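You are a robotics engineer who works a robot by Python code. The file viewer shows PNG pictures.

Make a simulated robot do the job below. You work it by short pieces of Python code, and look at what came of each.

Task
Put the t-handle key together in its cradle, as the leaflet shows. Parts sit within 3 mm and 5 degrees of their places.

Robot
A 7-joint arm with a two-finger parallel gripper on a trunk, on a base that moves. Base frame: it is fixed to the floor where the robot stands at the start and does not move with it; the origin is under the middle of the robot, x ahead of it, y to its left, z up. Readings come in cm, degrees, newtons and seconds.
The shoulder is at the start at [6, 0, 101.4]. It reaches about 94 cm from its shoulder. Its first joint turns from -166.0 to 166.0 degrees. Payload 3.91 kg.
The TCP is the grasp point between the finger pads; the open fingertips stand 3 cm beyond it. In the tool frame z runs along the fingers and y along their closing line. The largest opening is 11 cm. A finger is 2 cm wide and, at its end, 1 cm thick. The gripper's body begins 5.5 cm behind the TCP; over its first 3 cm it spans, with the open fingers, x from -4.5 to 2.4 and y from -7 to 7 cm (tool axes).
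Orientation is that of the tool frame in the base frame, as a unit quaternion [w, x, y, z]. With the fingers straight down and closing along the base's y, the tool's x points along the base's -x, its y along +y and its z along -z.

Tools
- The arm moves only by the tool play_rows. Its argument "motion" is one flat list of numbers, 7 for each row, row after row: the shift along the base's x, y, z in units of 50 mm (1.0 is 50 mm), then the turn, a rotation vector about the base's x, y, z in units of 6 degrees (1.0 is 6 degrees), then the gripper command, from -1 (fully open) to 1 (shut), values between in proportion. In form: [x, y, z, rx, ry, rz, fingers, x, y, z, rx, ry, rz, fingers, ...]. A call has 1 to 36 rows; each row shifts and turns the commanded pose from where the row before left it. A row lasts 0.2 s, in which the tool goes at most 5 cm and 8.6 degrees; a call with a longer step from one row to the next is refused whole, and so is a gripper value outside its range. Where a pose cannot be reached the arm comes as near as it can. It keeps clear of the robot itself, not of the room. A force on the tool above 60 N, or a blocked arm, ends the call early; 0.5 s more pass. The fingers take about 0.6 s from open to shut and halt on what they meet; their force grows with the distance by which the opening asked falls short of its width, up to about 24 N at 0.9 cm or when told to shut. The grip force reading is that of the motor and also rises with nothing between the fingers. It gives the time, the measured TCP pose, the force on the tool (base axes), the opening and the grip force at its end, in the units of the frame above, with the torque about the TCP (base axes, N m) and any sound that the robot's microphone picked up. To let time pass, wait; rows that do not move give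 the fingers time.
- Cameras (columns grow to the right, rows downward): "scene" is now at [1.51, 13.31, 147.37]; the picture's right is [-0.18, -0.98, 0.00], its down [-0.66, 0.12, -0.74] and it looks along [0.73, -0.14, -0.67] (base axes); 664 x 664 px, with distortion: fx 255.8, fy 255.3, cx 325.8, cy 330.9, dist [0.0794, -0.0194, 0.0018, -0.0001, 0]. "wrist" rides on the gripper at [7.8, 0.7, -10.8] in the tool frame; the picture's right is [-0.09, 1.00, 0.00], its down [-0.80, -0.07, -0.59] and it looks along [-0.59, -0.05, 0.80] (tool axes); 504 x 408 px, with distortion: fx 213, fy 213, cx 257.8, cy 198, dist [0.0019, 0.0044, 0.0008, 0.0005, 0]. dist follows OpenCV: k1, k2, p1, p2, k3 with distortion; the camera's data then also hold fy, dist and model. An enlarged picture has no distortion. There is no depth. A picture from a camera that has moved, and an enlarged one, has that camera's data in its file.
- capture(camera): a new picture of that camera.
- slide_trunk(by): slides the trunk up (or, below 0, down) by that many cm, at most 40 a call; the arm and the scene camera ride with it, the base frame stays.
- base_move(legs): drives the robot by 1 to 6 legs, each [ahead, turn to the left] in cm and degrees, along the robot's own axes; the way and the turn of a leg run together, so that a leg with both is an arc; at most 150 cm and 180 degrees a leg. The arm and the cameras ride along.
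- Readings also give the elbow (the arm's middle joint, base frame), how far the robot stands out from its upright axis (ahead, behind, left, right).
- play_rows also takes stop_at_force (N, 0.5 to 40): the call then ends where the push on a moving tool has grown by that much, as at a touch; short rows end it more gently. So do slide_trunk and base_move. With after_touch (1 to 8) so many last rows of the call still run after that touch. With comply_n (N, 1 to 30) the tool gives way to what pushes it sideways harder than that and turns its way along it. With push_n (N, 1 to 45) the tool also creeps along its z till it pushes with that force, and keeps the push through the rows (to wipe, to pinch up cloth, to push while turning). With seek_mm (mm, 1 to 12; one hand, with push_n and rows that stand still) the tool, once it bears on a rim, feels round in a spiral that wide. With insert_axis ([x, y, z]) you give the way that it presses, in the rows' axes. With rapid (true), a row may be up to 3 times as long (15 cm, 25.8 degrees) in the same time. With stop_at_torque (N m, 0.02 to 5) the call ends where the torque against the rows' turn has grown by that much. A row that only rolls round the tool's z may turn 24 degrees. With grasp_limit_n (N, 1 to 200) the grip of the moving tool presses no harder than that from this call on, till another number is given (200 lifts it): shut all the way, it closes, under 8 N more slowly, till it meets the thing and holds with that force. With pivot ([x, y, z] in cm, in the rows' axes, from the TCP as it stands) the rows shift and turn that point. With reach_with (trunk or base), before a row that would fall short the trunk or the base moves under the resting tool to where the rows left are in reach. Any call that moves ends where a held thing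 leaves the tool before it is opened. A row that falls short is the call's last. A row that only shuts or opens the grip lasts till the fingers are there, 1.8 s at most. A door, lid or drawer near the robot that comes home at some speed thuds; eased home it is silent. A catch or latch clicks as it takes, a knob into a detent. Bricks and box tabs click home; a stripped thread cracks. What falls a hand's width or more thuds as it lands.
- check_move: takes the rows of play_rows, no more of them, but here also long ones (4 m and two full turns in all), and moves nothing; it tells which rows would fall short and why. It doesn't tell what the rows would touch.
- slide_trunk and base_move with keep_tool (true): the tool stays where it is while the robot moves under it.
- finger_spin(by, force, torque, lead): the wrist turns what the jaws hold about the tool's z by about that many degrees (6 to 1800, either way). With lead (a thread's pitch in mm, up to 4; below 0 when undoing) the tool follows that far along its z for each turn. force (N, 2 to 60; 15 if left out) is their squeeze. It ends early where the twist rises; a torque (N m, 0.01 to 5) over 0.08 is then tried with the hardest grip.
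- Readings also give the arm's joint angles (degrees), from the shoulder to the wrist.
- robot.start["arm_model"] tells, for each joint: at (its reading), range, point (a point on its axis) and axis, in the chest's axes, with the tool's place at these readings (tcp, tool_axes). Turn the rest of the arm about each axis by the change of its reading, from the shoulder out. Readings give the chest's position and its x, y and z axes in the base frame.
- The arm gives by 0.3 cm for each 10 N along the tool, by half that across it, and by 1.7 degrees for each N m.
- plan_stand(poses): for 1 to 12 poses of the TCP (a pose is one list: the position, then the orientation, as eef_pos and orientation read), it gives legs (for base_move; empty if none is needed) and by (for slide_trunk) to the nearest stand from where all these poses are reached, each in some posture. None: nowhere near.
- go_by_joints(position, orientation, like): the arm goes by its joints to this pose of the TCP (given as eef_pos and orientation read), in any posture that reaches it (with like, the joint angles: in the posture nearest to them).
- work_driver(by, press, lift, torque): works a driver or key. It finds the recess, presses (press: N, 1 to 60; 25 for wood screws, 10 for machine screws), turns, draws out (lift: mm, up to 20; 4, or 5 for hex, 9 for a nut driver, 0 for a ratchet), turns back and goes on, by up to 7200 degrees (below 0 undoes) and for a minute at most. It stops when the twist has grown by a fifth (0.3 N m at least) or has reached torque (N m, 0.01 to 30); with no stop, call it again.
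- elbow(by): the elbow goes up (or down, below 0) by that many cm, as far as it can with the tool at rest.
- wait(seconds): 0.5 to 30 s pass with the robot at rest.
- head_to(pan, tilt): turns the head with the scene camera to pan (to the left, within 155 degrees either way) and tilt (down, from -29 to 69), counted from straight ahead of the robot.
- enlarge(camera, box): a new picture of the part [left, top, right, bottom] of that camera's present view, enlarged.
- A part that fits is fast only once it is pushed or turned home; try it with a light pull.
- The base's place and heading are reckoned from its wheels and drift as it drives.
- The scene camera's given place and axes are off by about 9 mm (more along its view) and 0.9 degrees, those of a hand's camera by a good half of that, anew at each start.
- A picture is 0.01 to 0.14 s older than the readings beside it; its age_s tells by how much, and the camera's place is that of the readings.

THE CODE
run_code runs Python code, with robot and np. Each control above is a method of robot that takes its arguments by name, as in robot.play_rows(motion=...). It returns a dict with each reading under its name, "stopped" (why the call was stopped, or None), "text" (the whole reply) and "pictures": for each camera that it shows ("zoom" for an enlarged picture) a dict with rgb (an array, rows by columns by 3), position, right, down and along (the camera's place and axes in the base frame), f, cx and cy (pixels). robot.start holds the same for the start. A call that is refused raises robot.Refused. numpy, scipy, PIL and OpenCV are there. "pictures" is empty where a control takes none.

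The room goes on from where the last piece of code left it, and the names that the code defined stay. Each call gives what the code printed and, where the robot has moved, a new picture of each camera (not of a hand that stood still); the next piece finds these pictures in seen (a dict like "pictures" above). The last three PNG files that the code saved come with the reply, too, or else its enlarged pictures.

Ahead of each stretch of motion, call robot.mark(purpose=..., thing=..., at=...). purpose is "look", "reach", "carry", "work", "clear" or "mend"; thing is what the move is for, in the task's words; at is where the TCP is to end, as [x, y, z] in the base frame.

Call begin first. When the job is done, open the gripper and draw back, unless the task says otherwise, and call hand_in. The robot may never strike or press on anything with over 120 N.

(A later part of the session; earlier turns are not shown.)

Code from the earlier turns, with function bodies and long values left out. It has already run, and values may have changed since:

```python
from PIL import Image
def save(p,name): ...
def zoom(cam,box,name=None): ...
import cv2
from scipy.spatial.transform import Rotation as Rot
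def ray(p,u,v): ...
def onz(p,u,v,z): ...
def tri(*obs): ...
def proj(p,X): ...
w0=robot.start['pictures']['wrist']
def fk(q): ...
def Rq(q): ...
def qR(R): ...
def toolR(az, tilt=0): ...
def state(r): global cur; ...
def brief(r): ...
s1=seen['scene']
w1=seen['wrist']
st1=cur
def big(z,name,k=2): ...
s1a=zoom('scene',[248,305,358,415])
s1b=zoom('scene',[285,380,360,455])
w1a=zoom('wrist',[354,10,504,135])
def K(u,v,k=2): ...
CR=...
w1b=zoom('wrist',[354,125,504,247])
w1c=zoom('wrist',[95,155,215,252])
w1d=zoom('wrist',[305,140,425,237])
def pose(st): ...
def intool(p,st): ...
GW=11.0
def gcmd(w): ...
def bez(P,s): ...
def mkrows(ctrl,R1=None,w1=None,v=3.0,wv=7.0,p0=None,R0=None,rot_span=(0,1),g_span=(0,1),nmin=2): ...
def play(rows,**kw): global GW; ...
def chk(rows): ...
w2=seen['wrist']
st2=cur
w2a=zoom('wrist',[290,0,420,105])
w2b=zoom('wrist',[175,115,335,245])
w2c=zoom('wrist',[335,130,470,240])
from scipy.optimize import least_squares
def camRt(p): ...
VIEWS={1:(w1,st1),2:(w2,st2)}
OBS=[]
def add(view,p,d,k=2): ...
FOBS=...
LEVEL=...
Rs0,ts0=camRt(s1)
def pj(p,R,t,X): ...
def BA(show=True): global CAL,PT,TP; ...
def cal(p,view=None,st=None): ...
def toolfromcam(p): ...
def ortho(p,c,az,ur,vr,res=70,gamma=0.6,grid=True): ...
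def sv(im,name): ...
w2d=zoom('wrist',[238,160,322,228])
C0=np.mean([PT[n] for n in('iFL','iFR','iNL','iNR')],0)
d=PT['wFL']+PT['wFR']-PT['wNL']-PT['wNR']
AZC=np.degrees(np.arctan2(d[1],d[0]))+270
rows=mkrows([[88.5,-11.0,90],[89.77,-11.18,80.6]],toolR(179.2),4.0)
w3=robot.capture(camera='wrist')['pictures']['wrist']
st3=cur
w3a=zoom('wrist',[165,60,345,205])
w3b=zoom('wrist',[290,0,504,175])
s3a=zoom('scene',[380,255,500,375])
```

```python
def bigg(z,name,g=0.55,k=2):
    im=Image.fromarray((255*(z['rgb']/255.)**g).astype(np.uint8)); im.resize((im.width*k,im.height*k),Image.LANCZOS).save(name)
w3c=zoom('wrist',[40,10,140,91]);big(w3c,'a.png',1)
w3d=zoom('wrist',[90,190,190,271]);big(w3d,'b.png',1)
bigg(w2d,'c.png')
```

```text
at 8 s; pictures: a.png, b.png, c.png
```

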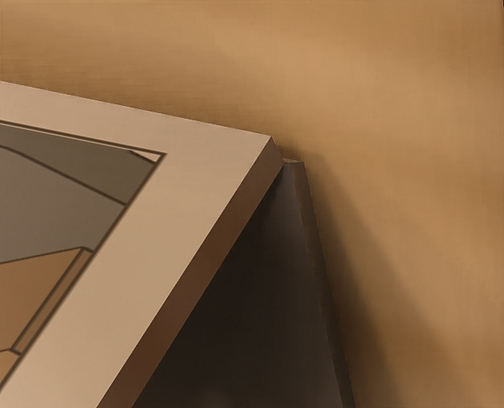

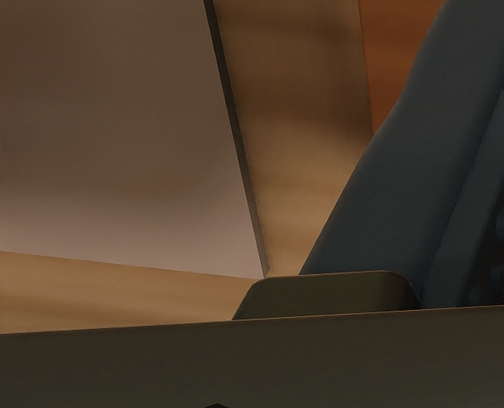

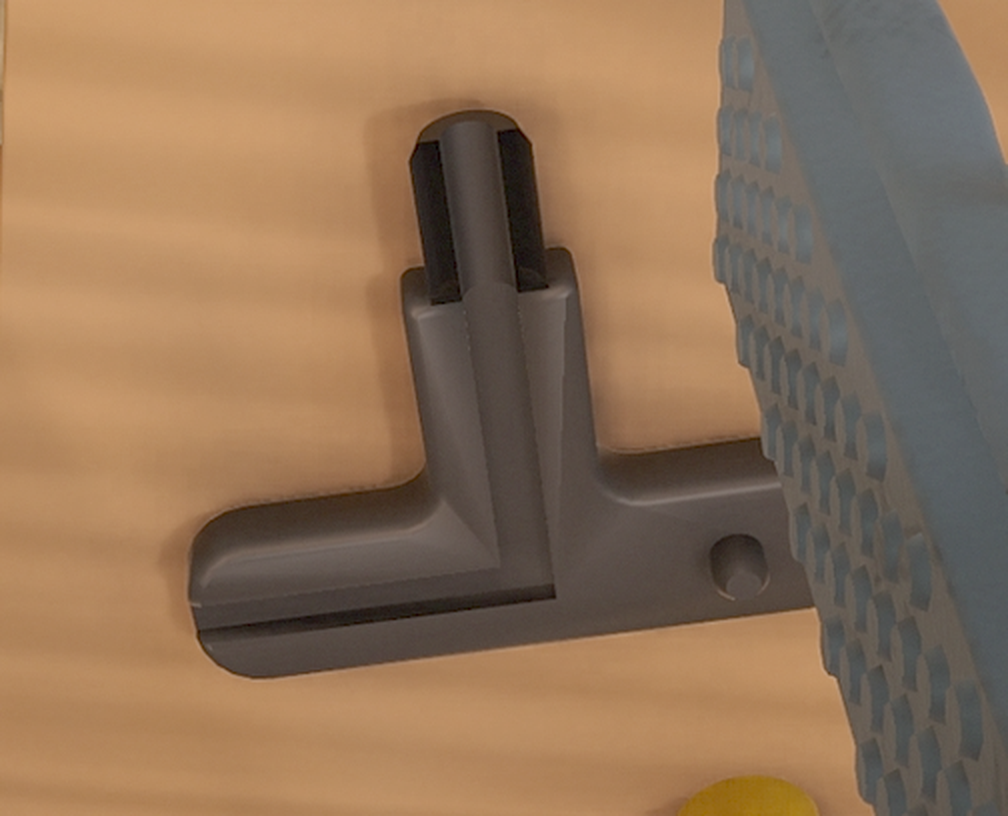

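```python
VIEWS[3]=(w3,st3)
add(3,w3c,{'leaf':(272,136),'leafin':(166,153)},1);add(3,w3d,{'leafback':(264,279)},1)
add(2,w2b,{'leafin':(238,269)});add(1,w1d,{'leafin':(71,334)})
add(3,w3b,{'keyend':(597,291)})
add(3,w3a,{'chan':(508,760),'chanin':(454,723),'nk1':(386,202),'nk2':(451,194),'nk3':(358,204),'nk4':(478,192),'chanfloor':(505,746)})
add(2,w2d,{'chan':(555,598),'chanin':(499,567),'nk1':(439,141),'nk2':(496,132),'nk3':(417,144),'nk4':(519,128),'chanfloor':(552,583)})
FOBS+=[(w3a,K(269,578),1,-1,4.0),(w3a,K(620,550),1,1,4.0)]
LEVEL.append(['chan','chanin','nk1','nk2','nk3','nk4'])
BA(False);print({n:PT[n].round(2).tolist() for n in ['chan','chanin','nk1','nk2','nk3','nk4','chanfloor','bNR','keyend','ytop','blkNR','wNR']})
print('tool',TP[3][1],toolfromcam(w3)[1],pose(st3)[0]);
def azt(R): return np.array([np.degrees(np.arctan2(R[1,0],R[0,0]))%360,np.degrees(np.arcsin(R[2,0])),np.degrees(np.arcsin(R[2,1]))])
print(azt(TP[3][0]),azt(toolfromcam(w3)[0]),azt(pose(st3)[1]))
sv(ortho(cal(w3a,3),[92.87,-11.22,PT['chan'][2]],179.2,(-3,9),(-6,6)),'a.png')
```

```text
cost 40.05391378904725 n 157
wrist rot [ 0.09  0.12 -0.22] +- [0.11 0.11 0.07] pos [ 7.21  1.46 -9.82] +- [0.04 0.03 0.08] nom [  7.71   0.62 -10.89]
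scene [0.17 0.47 0.03] [ 0.18  0.51 -0.94] fp [-0.02  0.07 -0.01]
view 1 [0.05 0.04 0.15] [ 0.02 -0.02 -0.02]
view 2 [-0.08 -0.03 -0.01] [0.07 0.07 0.  ]
view 3 [ 0.02  0.02 -0.08] [-0.09  0.01  0.04]
big: [(2, 'bNR', [-1.5, 1.5])]
{'chan': [93.03, -10.77, 75.89], 'chanin': [92.3, -11.5, 75.89], 'nk1': [85.23, -11.37, 75.89], 'nk2': [85.22, -10.63, 75.89], 'nk3': [85.22, -11.67, 75.89], 'nk4': [85.22, -10.33, 75.89], 'chanfloor': [92.83, -10.79, 75.8], 'bNR': [77.6, -15.18, 74.35], 'keyend': [84.45, -0.74, 76.09], 'ytop': [99.64, -8.24, 77.77], 'blkNR': [63.28, -2.25, 77.78], 'wNR': [64.23, 0.11, 78.48]}
tool [ 89.81 -11.12  80.67] [ 89.78 -11.05  80.76] [ 89.9  -11.13  80.63]
[179.46  -0.2    0.13] [179.5   -0.22   0.15] [179.54  -0.23   0.12]
at 8 s; pictures: a.png
```

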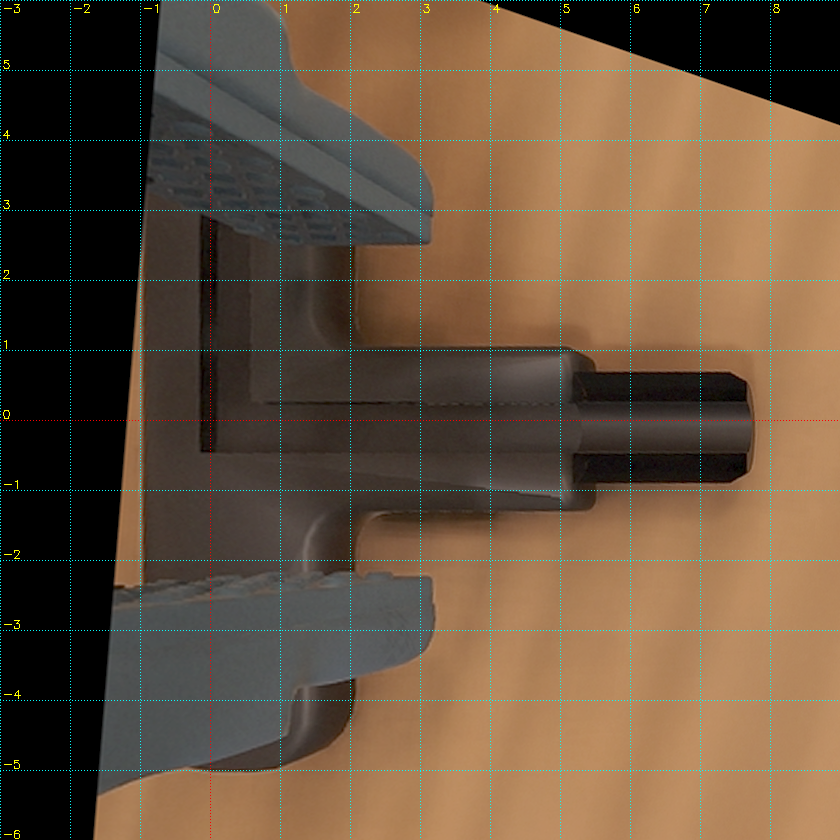

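```python
def rel(d,drot=(0,0,0),w1=None,v=2.0,**kw):
    p,R=pose(cur);return mkrows([p+np.array(d,float)],Rot.from_rotvec(np.radians(drot)).as_matrix()@R,w1,v=v,**kw)
def grip(w,n=1): return np.array([[0,0,0,0,0,0,gcmd(w)]]*n,float)
rows=np.r_[rel([-0.25,0.03,-2.57],(0,0,-0.25),v=0.9),grip(4.0),grip(0)]
r=play(rows)
w4=robot.capture(camera='wrist')['pictures']['wrist'];st4=cur
w4a=zoom('wrist',[150,55,350,217]);bigg(w4a,'a.png')
print(toolfromcam(w4)[1],azt(toolfromcam(w4)[0]))
sv(ortho(cal(w4a),[92.66,-11.13,PT['chan'][2]],179.2,(-3,9),(-6,6)),'b.png')
s4a=zoom('scene',[295,320,355,380]);bigg(s4a,'c.png',k=1)
```

```text
{'stopped': None, 'time_s': 10.1, 'eef_pos': [89.62, -11.09, 78.11], 'orientation': [0.003, 0.008, 1.0, 0.0], 'force': [-0.6, -0.7, 0.1], 'wrist_torque': [0.03, 0.02, 0.02], 'grip_width': 2.31, 'finger_force': 24.3, 'joint angles': [1.2, 50.7, 4.4, 88.6, -5.2, 40.6, -8.4], 'robot x, y, heading': [27.55, 3.72, -14.8], 'chest position': [27.62, 3.59, 101.38]}
[ 89.47 -10.95  77.89] [179.01  -0.41   0.02]
at 10 s; pictures: scene, wrist, a.png, b.png, c.png
```

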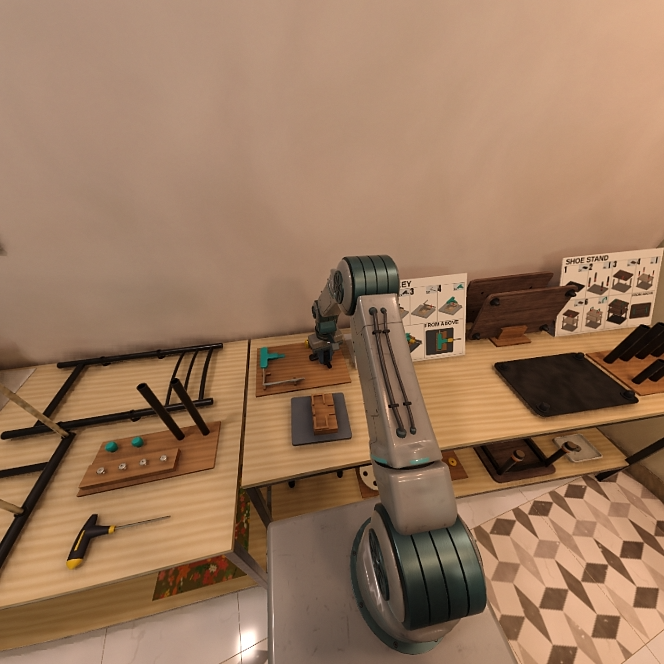

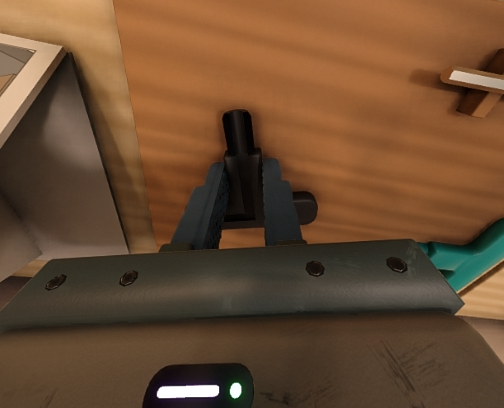

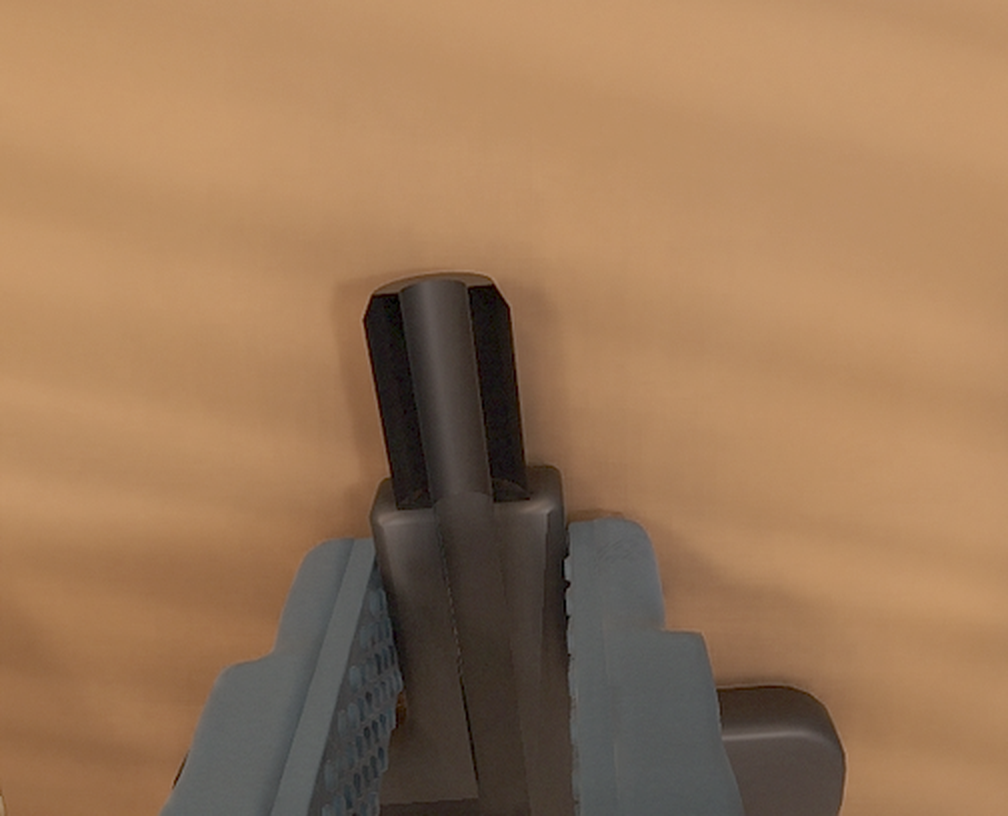

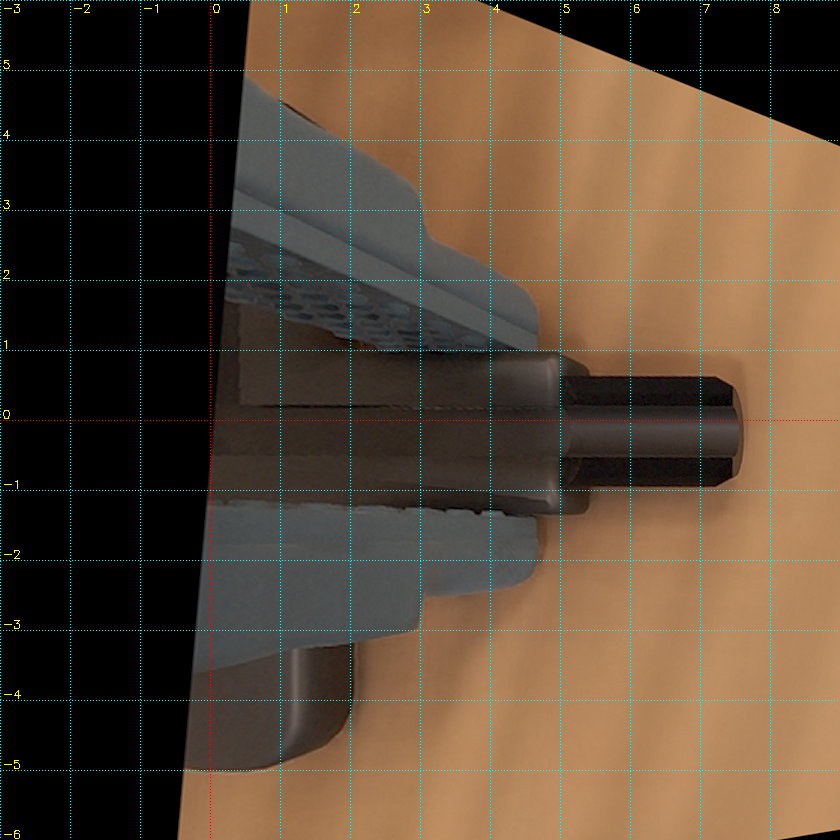

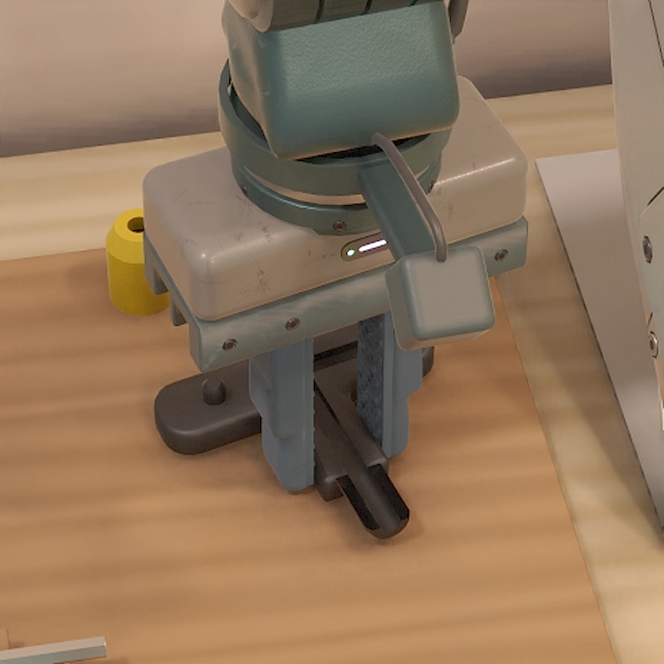

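```python
w4b=zoom('wrist',[165,95,335,232]);w4c=zoom('wrist',[10,20,110,101]);w4d=zoom('wrist',[80,195,180,276]);w4e=zoom('wrist',[404,40,504,121])
C0=np.mean([PT[n] for n in('iFL','iFR','iNL','iNR')],0)
def uv_(az): 
    u=np.array([np.cos(np.radians(az)),np.sin(np.radians(az)),0]);return u,np.array([-u[1],u[0],0])
U,V=uv_(AZC)
tg=C0+3.12*U;tg[2]=81.5;print(tg)
robot.mark(purpose='carry',thing='black handle half',at=tg.round(1).tolist())
p=pose(cur)[0]
rows=mkrows([p+[0,0,9],tg+[2,-0.8,8],tg+[0,0,1.6]],toolR(AZC),0,rot_span=(0.12,0.95),v=3,wv=8)
print(len(rows));chk(rows)
r=play(rows)
w5=robot.capture(camera='wrist')['pictures']['wrist'];st5=cur
w5a=zoom('wrist',[150,85,345,243]);bigg(w5a,'a.png')
w5b=zoom('wrist',[165,95,335,232])
s5a=zoom('scene',[285,380,360,455]);bigg(s5a,'b.png',g=.7)
bigg(w4b,'c.png')
```

```text
[69.2  -2.77 81.5 ]
15
every row is in reach
{'stopped': None, 'time_s': 13.6, 'eef_pos': [69.34, -2.87, 82.98], 'orientation': [-0.001, -0.583, 0.812, 0.001], 'force': [-0.3, -0.3, -0.3], 'wrist_torque': [0.0, 0.01, -0.01], 'grip_width': 2.31, 'finger_force': 23.5, 'joint angles': [11.8, 26.0, 21.4, 132.7, -22.3, 24.7, -58.3], 'robot x, y, heading': [27.55, 3.72, -14.8], 'chest position': [27.63, 3.59, 101.39]}
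at 14 s; pictures: scene, wrist, a.png, b.png, c.png
```

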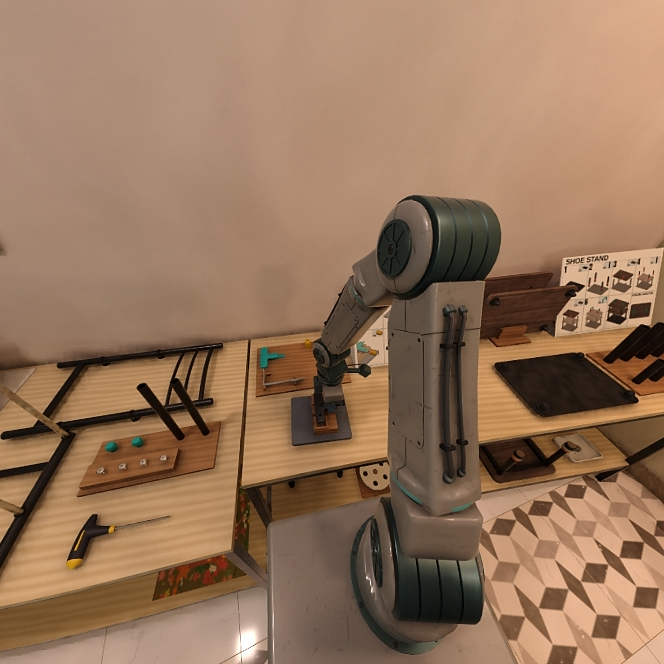

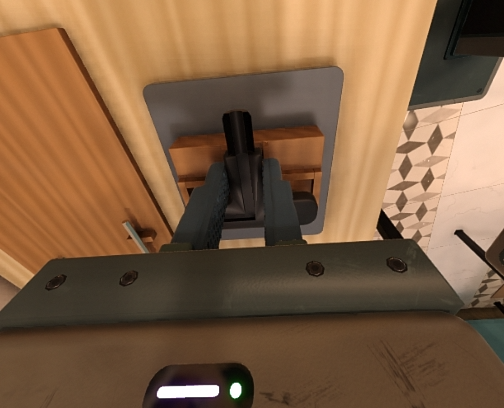

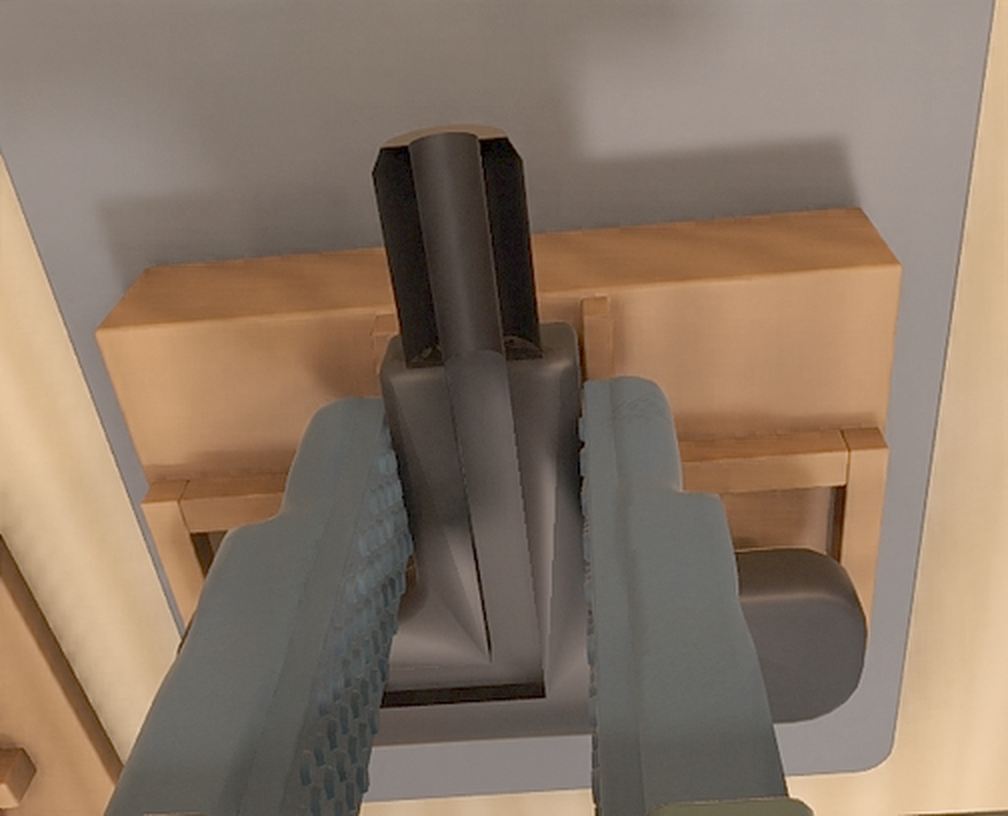

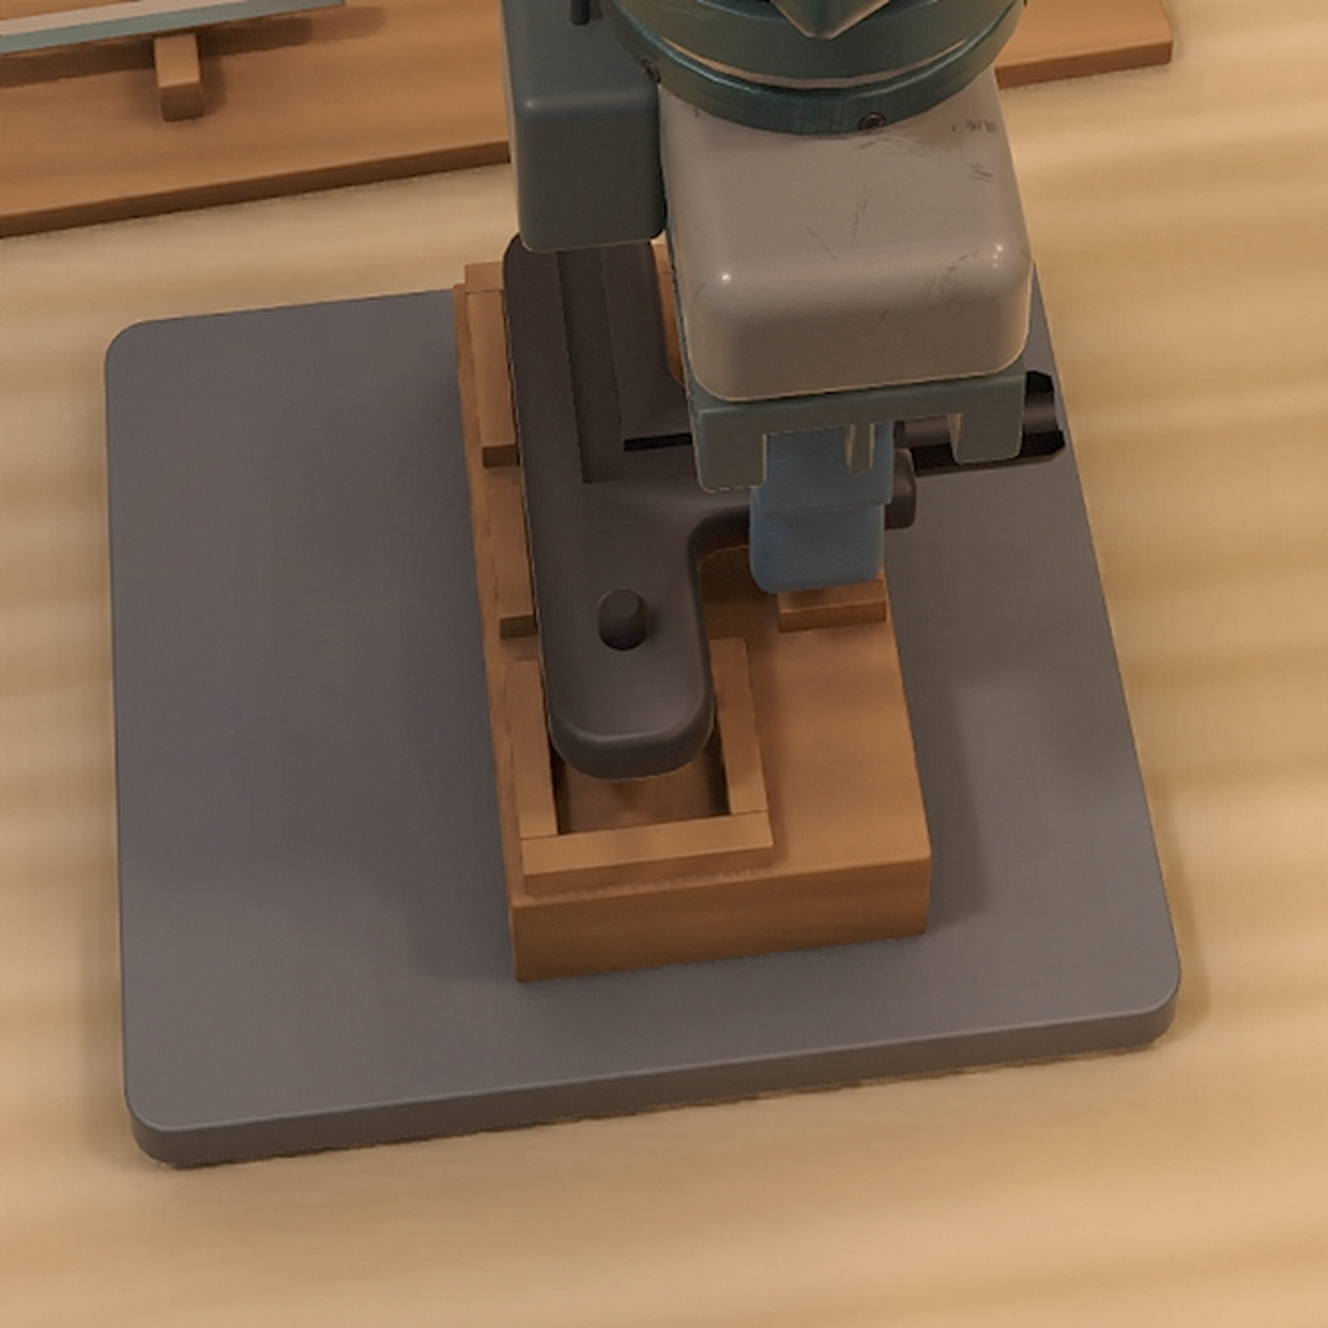

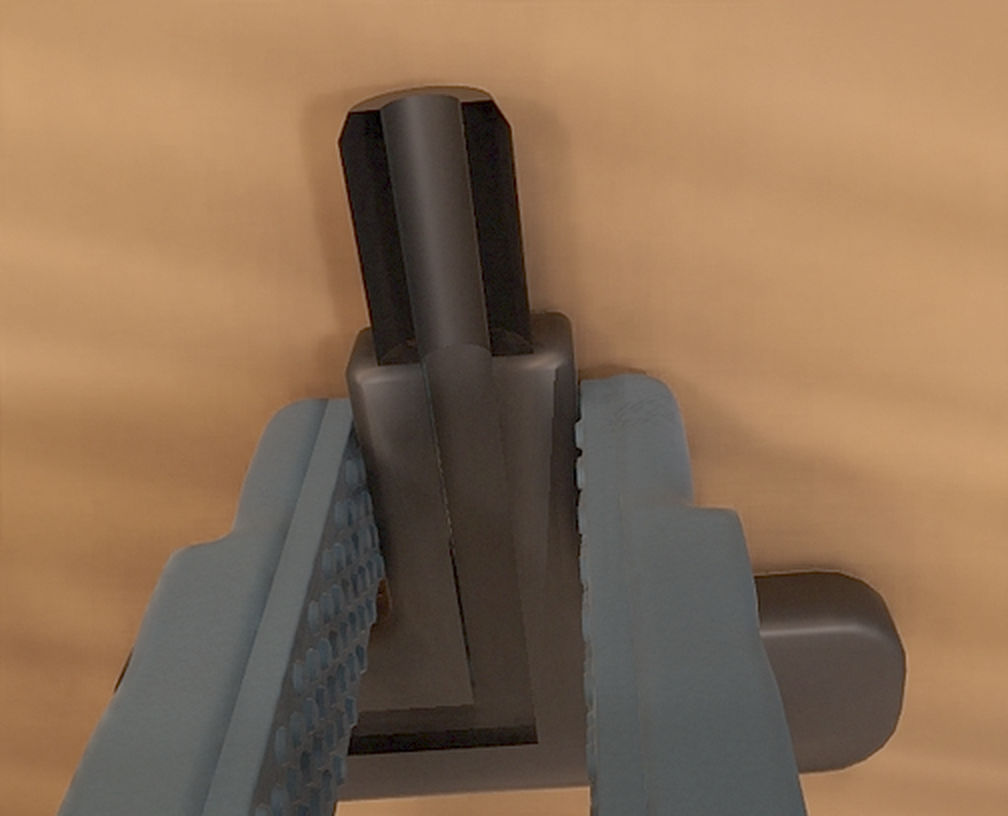

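```python
import inspect
VIEWS[5]=(w5,st5)
add(5,w5a,{'blkNR':(902,265),'blkFR':(95,329),'blkNRb':(861,209),'wNR':(889,447),'wFR':(142,503),'iNR':(845,485),'iFR':(189,533),'s1':(609,316)})
add(5,w5a,{'Hchan':(545,697),'Hchanin':(491,662),'Hnk3':(381,149),'Hnk4':(508,137),'Hnk1':(408,146),'Hnk2':(479,140)})
add('s',s5a,{'Hchan':(584-1.5,482),'Hchanin':(625-1.5,438),'Hnk3':(1053-1.5,377),'Hnk4':(1064-1.5,447)})
BA(False);print({n:PT[n].round(2).tolist() for n in ['chan','Hchan','Hchanin','Hnk3','Hnk4','bNR','keyend','ytop','blkNR','wNR']})
def crframe():
    global C0,AZC,U,V
    C0=np.mean([PT[n] for n in('iFL','iFR','iNL','iNR','wFL','wFR','wNL','wNR')],0);d=PT['wFL']+PT['wFR']-PT['wNL']-PT['wNR']+PT['blkFR']-PT['blkNR'];AZC=np.degrees(np.arctan2(d[1],d[0]))+270
    U,V=uv_(AZC)
crframe()
def cr(X): X=np.array(X);return np.array([(X-C0)@U,(X-C0)@V,X[2]])
def wc(u,v,z): X=C0+u*U+v*V;X[2]=z;return X
print(C0,AZC,{n:cr(PT[n]).round(2).tolist() for n in ['Hchan','Hchanin','Hnk3','Hnk4']})
print('tool',cr(TP[5][1]),azt(TP[5][0]))
sv(ortho(cal(w5a,5),wc(0,0,PT['Hchan'][2]),AZC,(-3,9),(-6,6)),'a.png')
bigg(w5b,'b.png')
```

```text
cost 49.65279095158145 n 183
wrist rot [ 0.06  0.09 -0.24] +- [0.1  0.09 0.06] pos [ 7.21  1.46 -9.81] +- [0.04 0.03 0.07] nom [  7.72   0.64 -10.89]
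scene [0.3  0.48 0.07] [ 0.15  0.53 -1.17] fp [-0.03  0.07 -0.01]
view 1 [0.04 0.05 0.13] [ 0.03 -0.02 -0.02]
view 2 [-0.1  -0.02 -0.02] [ 0.09  0.06 -0.  ]
view 3 [-0.01  0.03 -0.08] [-0.07 -0.01  0.05]
view 5 [0.08 0.09 0.01] [-0.1  -0.01  0.01]
big: [('s', 's1', [0.0, -1.5]), (1, 'bNR', [1.6, -0.4]), (2, 'bNR', [-1.4, 1.5])]
{'chan': [93.06, -10.8, 75.9], 'Hchan': [70.07, 0.66, 80.82], 'Hchanin': [70.5, -0.27, 80.84], 'Hnk3': [68.48, -7.1, 80.94], 'Hnk4': [67.24, -6.66, 80.88], 'bNR': [77.63, -15.2, 74.37], 'keyend': [84.48, -0.77, 76.1], 'ytop': [99.65, -8.27, 77.81], 'blkNR': [63.33, -2.25, 77.76], 'wNR': [64.26, 0.09, 78.47]}
[70.25  0.16 78.47] 251.38453226285398 {'Hchan': [-0.42, -0.33, 80.82], 'Hchanin': [0.33, 0.38, 80.84], 'Hnk3': [7.44, 0.64, 80.94], 'Hnk4': [7.42, -0.67, 80.88]}
tool [ 3.2   0.01 82.99] [251.37  -0.02   0.27]
at 14 s; pictures: a.png, b.png
```

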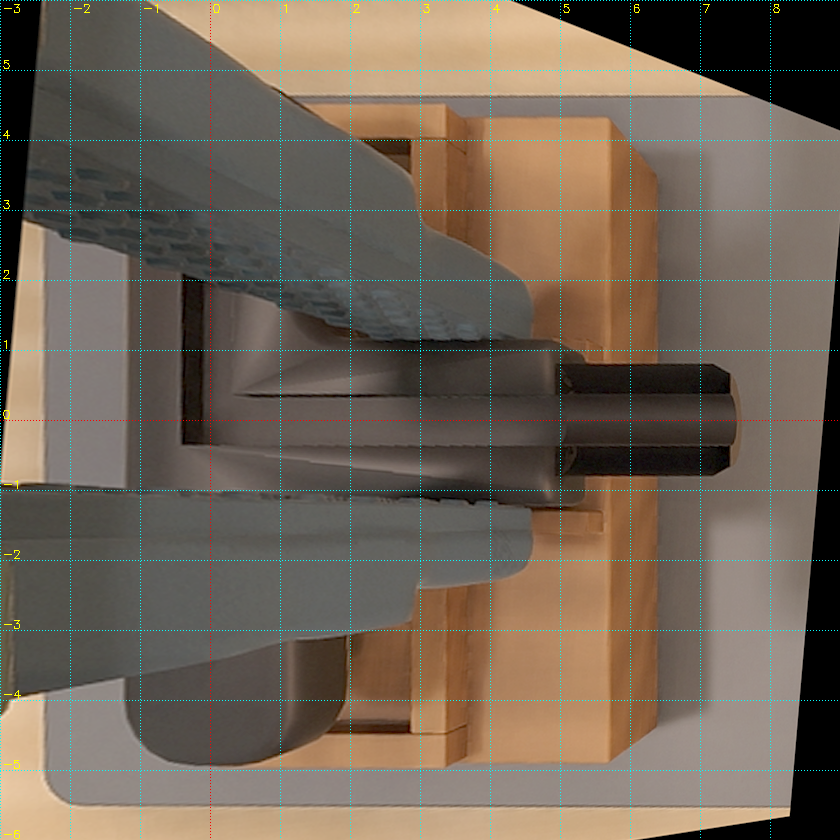

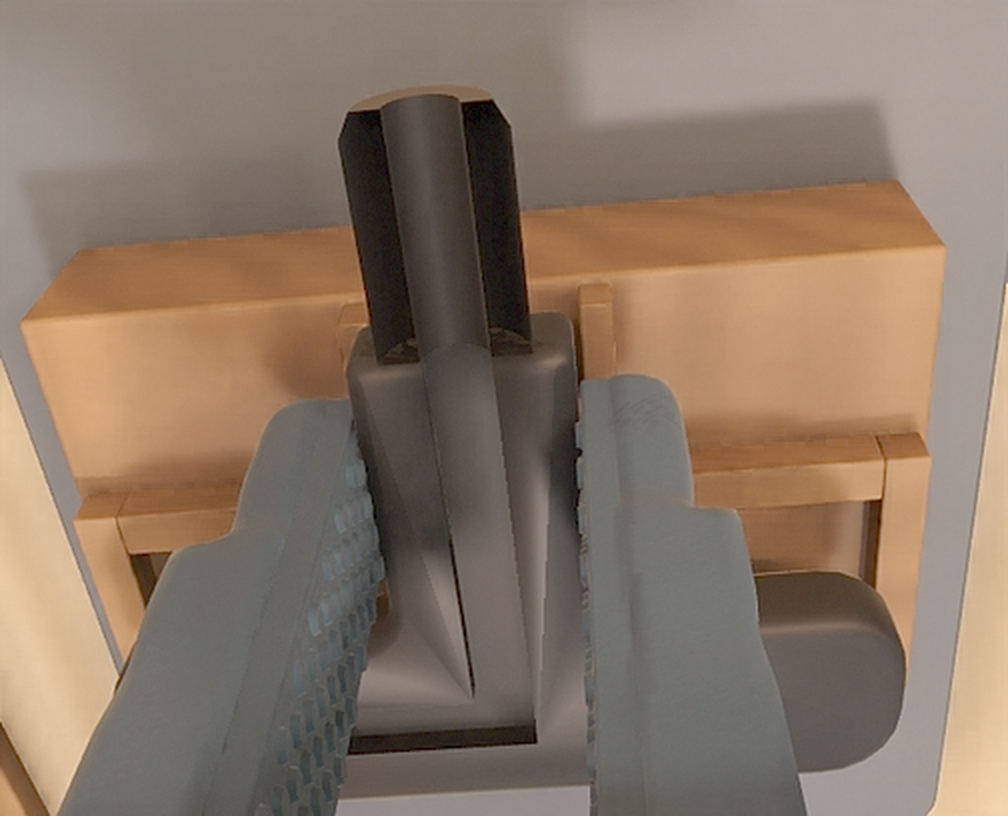

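```python
def steps(ds,w=None):
    return np.array([[*(np.array(d,float)/5),0,0,0,gcmd(GW if w is None else w)] for d in ds])
Z=np.array([0,0,1.])
r=play(steps([-0.3*Z+0.02*U,-0.45*Z,-0.35*Z,-0.2*Z,-0.12*Z,-0.1*Z,-0.08*Z,-0.08*Z,-0.08*Z]),stop_at_force=3)
print(r['text'])
w6=robot.capture(camera='wrist')['pictures']['wrist'];st6=cur
w6a=zoom('wrist',[150,85,345,243]);bigg(w6a,'a.png')
s6a=zoom('scene',[285,380,360,455]);bigg(s6a,'b.png',g=.7)
```

```text
{'stopped': "stopped in row 5: the force on the tool changed by as much as was asked; the commanded pose now lies on the row's line, as far along as the tool got", 'time_s': 15.0, 'eef_pos': [69.25, -2.76, 82.0], 'orientation': [-0.001, -0.583, 0.812, 0.001], 'force': [-0.3, 0.0, -0.2], 'wrist_torque': [0.01, 0.02, -0.01], 'grip_width': 2.31, 'finger_force': 24.0, 'joint angles': [10.3, 27.5, 19.9, 132.8, -23.6, 23.1, -56.8], 'robot x, y, heading': [27.55, 3.72, -14.8], 'chest position': [27.62, 3.59, 101.38]}
time_s: 15.0
eef_pos: [69.25, -2.76, 82.0]
orientation: [-0.001, -0.583, 0.812, 0.001]
force: [-0.3, 0.0, -0.2]
wrist_torque: [0.01, 0.02, -0.01]
grip_width: 2.31
finger_force: 24.0
joint angles: [10.3, 27.5, 19.9, 132.8, -23.6, 23.1, -56.8]
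elbow: [52.75, -5.41, 133.34]
joints allow a turn about the tool's z of: [310.0, -160.0]
trunk travel left (down, up): [-45.9, 15.1]
robot x, y, heading: [27.55, 3.72, -14.8]
stands out: [47.8, 25.5, 25.8, 25.8]
chest position: [27.62, 3.59, 101.38]
chest axes: [[0.9664, -0.257, -0.0001], [0.257, 0.9664, 0.0], [0.0001, 0.0, 1.0]]
head pan, tilt: [-10.5, 42.0]
stopped in row 5: the force on the tool changed by as much as was asked; the commanded pose now lies on the row's line, as far along as the tool got
at 15 s; pictures: scene, wrist, a.png, b.png
```

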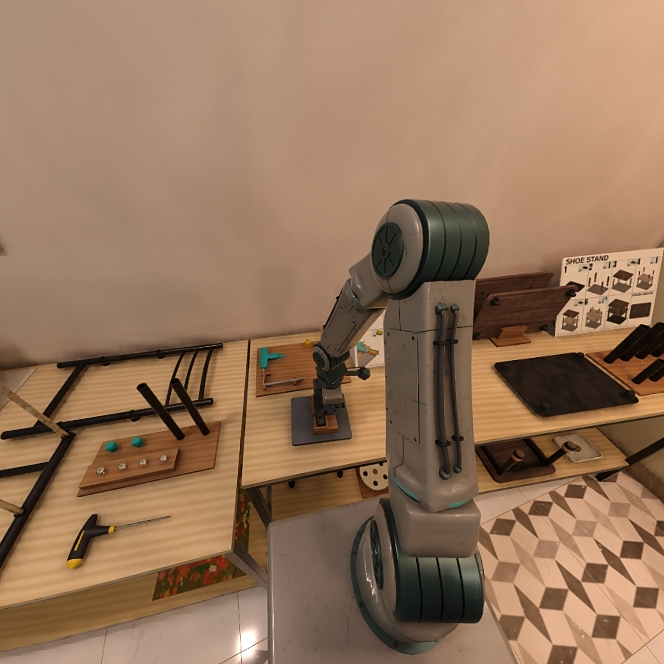

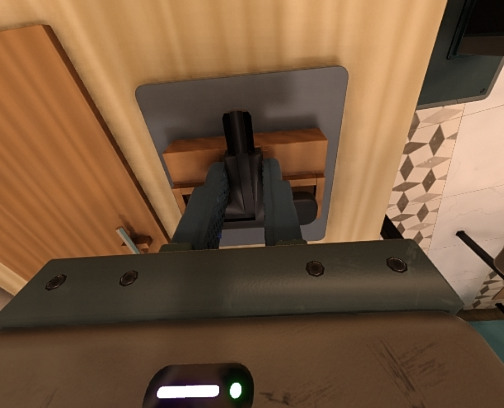

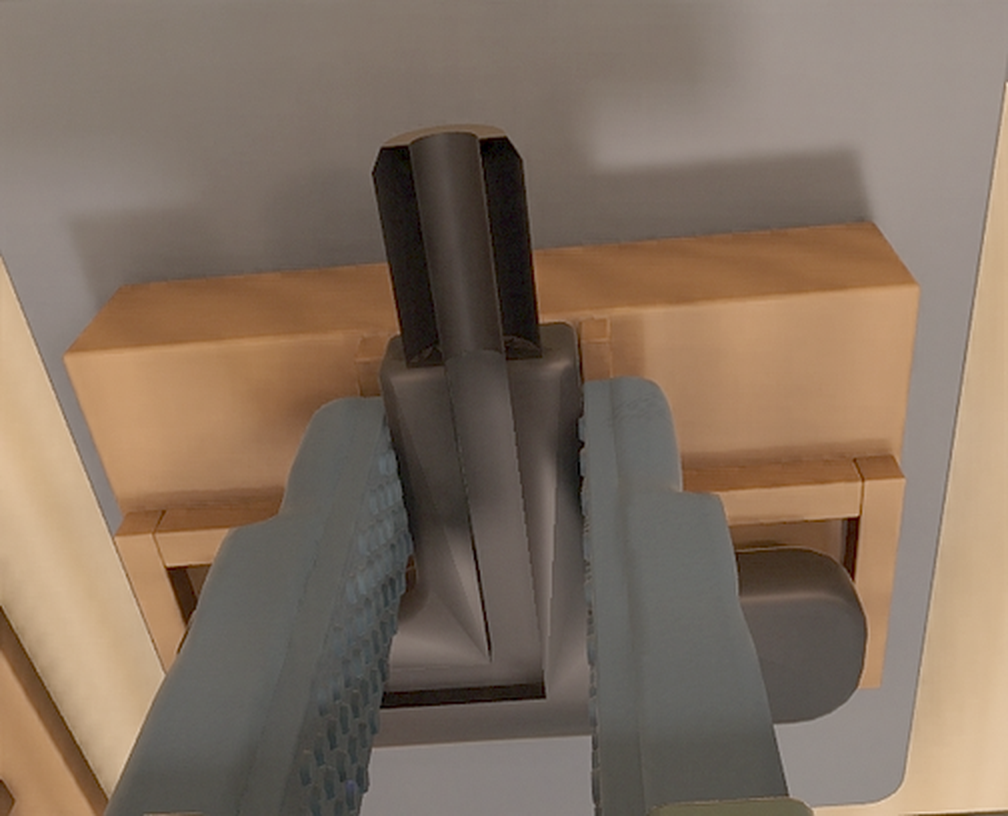

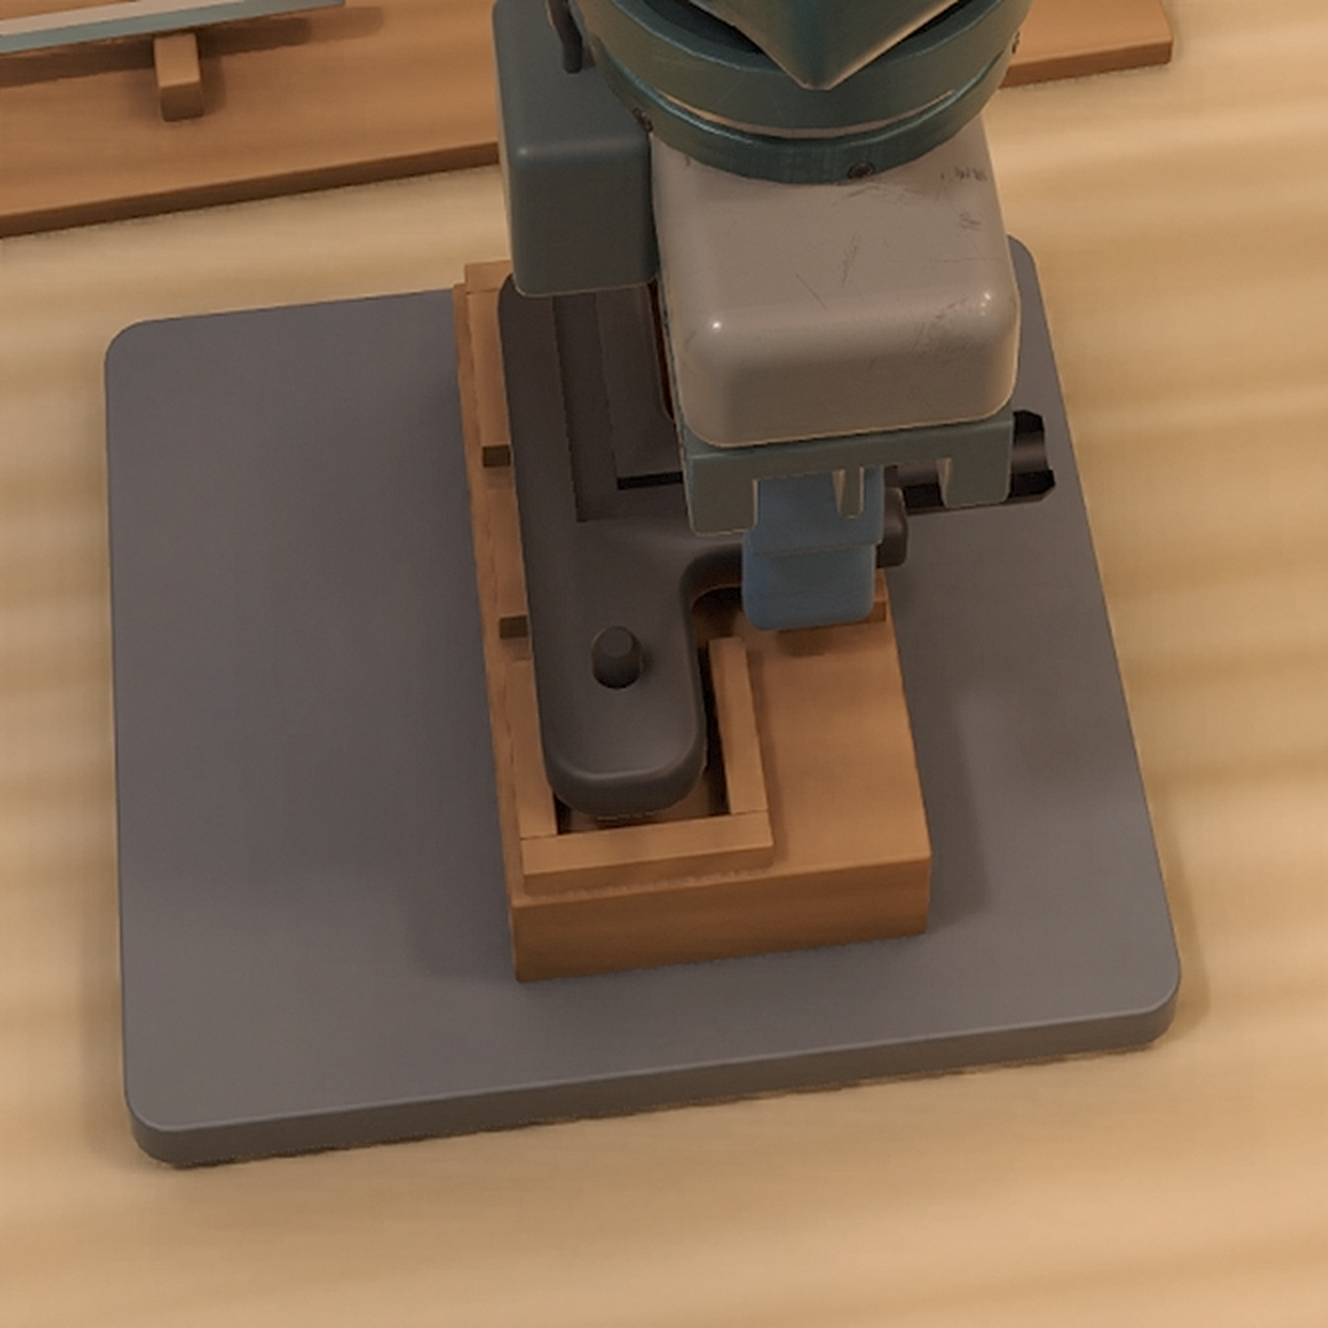

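```python
def locate(p,d,k=2,st=None):
    """tool pose from known points in a wrist picture, with a weak prior from the readings"""
    t0,R0=pose(st or cur)
    def res(x):
        R=Rot.from_rotvec(x[:3]).as_matrix()@R0;t=t0+x[3:]
        r=[(pj(p,R@CAL['Rw'],t+R@CAL['tw'],PT[n])-K(*uv,k))/.7 for n,uv in d.items()]
        return np.r_[np.ravel(r),x[:3]/np.radians(.12),x[3:]/.1]
    s=least_squares(res,np.zeros(6));R=Rot.from_rotvec(s.x[:3]).as_matrix()@R0;t=t0+s.x[3:]
    print('tool',cr(t),azt(R),'reading',cr(t0),'maxres',np.abs(s.fun).max().round(1));return R,t
TP[6]=locate(w6a,{'blkNR':(919,286),'blkFR':(63,355),'blkNRb':(873,222),'wNR':(906,476),'wFR':(114,536),'iNR':(859,516),'iFR':(165,566)})
c6=cal(w6a,6);cs=cal(s6a,'s')
for n,a,b in[('chan',(545,697),(578-1.5,520)),('chanin',(491,662),(618-1.5,477)),('nk3',(381,149),(1043-1.5,416)),('nk4',(508,137),(1055-1.5,487))]:
    X,e=tri((c6,*K(*a)),(cs,*K(*b)));print(n,cr(X),np.round(e,2))
print(s6a['position'],s5a['position'],s1b['position'],s6a['along'].tolist(),s5a['along'].tolist(),s1b['along'].tolist())
zoom('scene',[308,408,338,438],'a.png')
```

```text
tool [ 3.07 -0.04 81.93] [251.3    0.02   0.22] reading [ 3.08 -0.01 82.  ] maxres 1.5
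chan [-0.55 -0.37 79.76] [0.03 0.03]
chanin [ 0.18  0.34 79.76] [0.03 0.03]
nk3 [ 7.32  0.58 79.87] [0.01 0.01]
nk4 [ 7.3  -0.73 79.8 ] [0.01 0.01]
[ 32.5   16.07 147.36] [ 32.5   16.07 147.37] [ 32.5   16.07 147.37] [0.6708, -0.3183, -0.6698] [0.6708, -0.3183, -0.6699] [0.6707, -0.3186, -0.6698]
at 15 s; pictures: a.png
```

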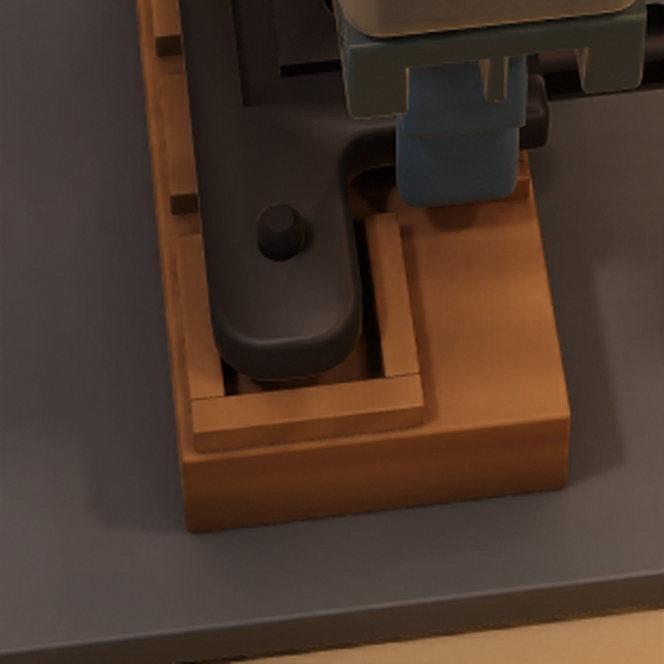

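```python
r=play(steps([0.13*U+0.03*V,0.04*U-0.1*Z,-0.18*Z,-0.14*Z,-0.1*Z,-0.08*Z,-0.08*Z,-0.06*Z]),stop_at_force=3)
w7=robot.capture(camera='wrist')['pictures']['wrist'];st7=cur
w7a=zoom('wrist',[150,85,345,243]);bigg(w7a,'a.png')
s7a=zoom('scene',[285,380,360,455]);bigg(s7a,'b.png',g=.7,k=1)
print(cr(pose(cur)[0]))
```

```text
{'stopped': "stopped in row 3: the force on the tool changed by as much as was asked; the commanded pose now lies on the row's line, as far along as the tool got", 'time_s': 16.1, 'eef_pos': [69.19, -2.92, 82.12], 'orientation': [-0.002, -0.583, 0.813, 0.003], 'force': [0.3, -1.2, -1.3], 'wrist_torque': [-0.03, 0.0, 0.0], 'grip_width': 2.31, 'finger_force': 24.4, 'joint angles': [10.6, 27.5, 19.9, 132.9, -23.6, 23.0, -57.0], 'robot x, y, heading': [27.55, 3.72, -14.8], 'chest position': [27.62, 3.59, 101.38]}
[ 3.26 -0.02 82.12]
at 16 s; pictures: scene, wrist, a.png, b.png
```

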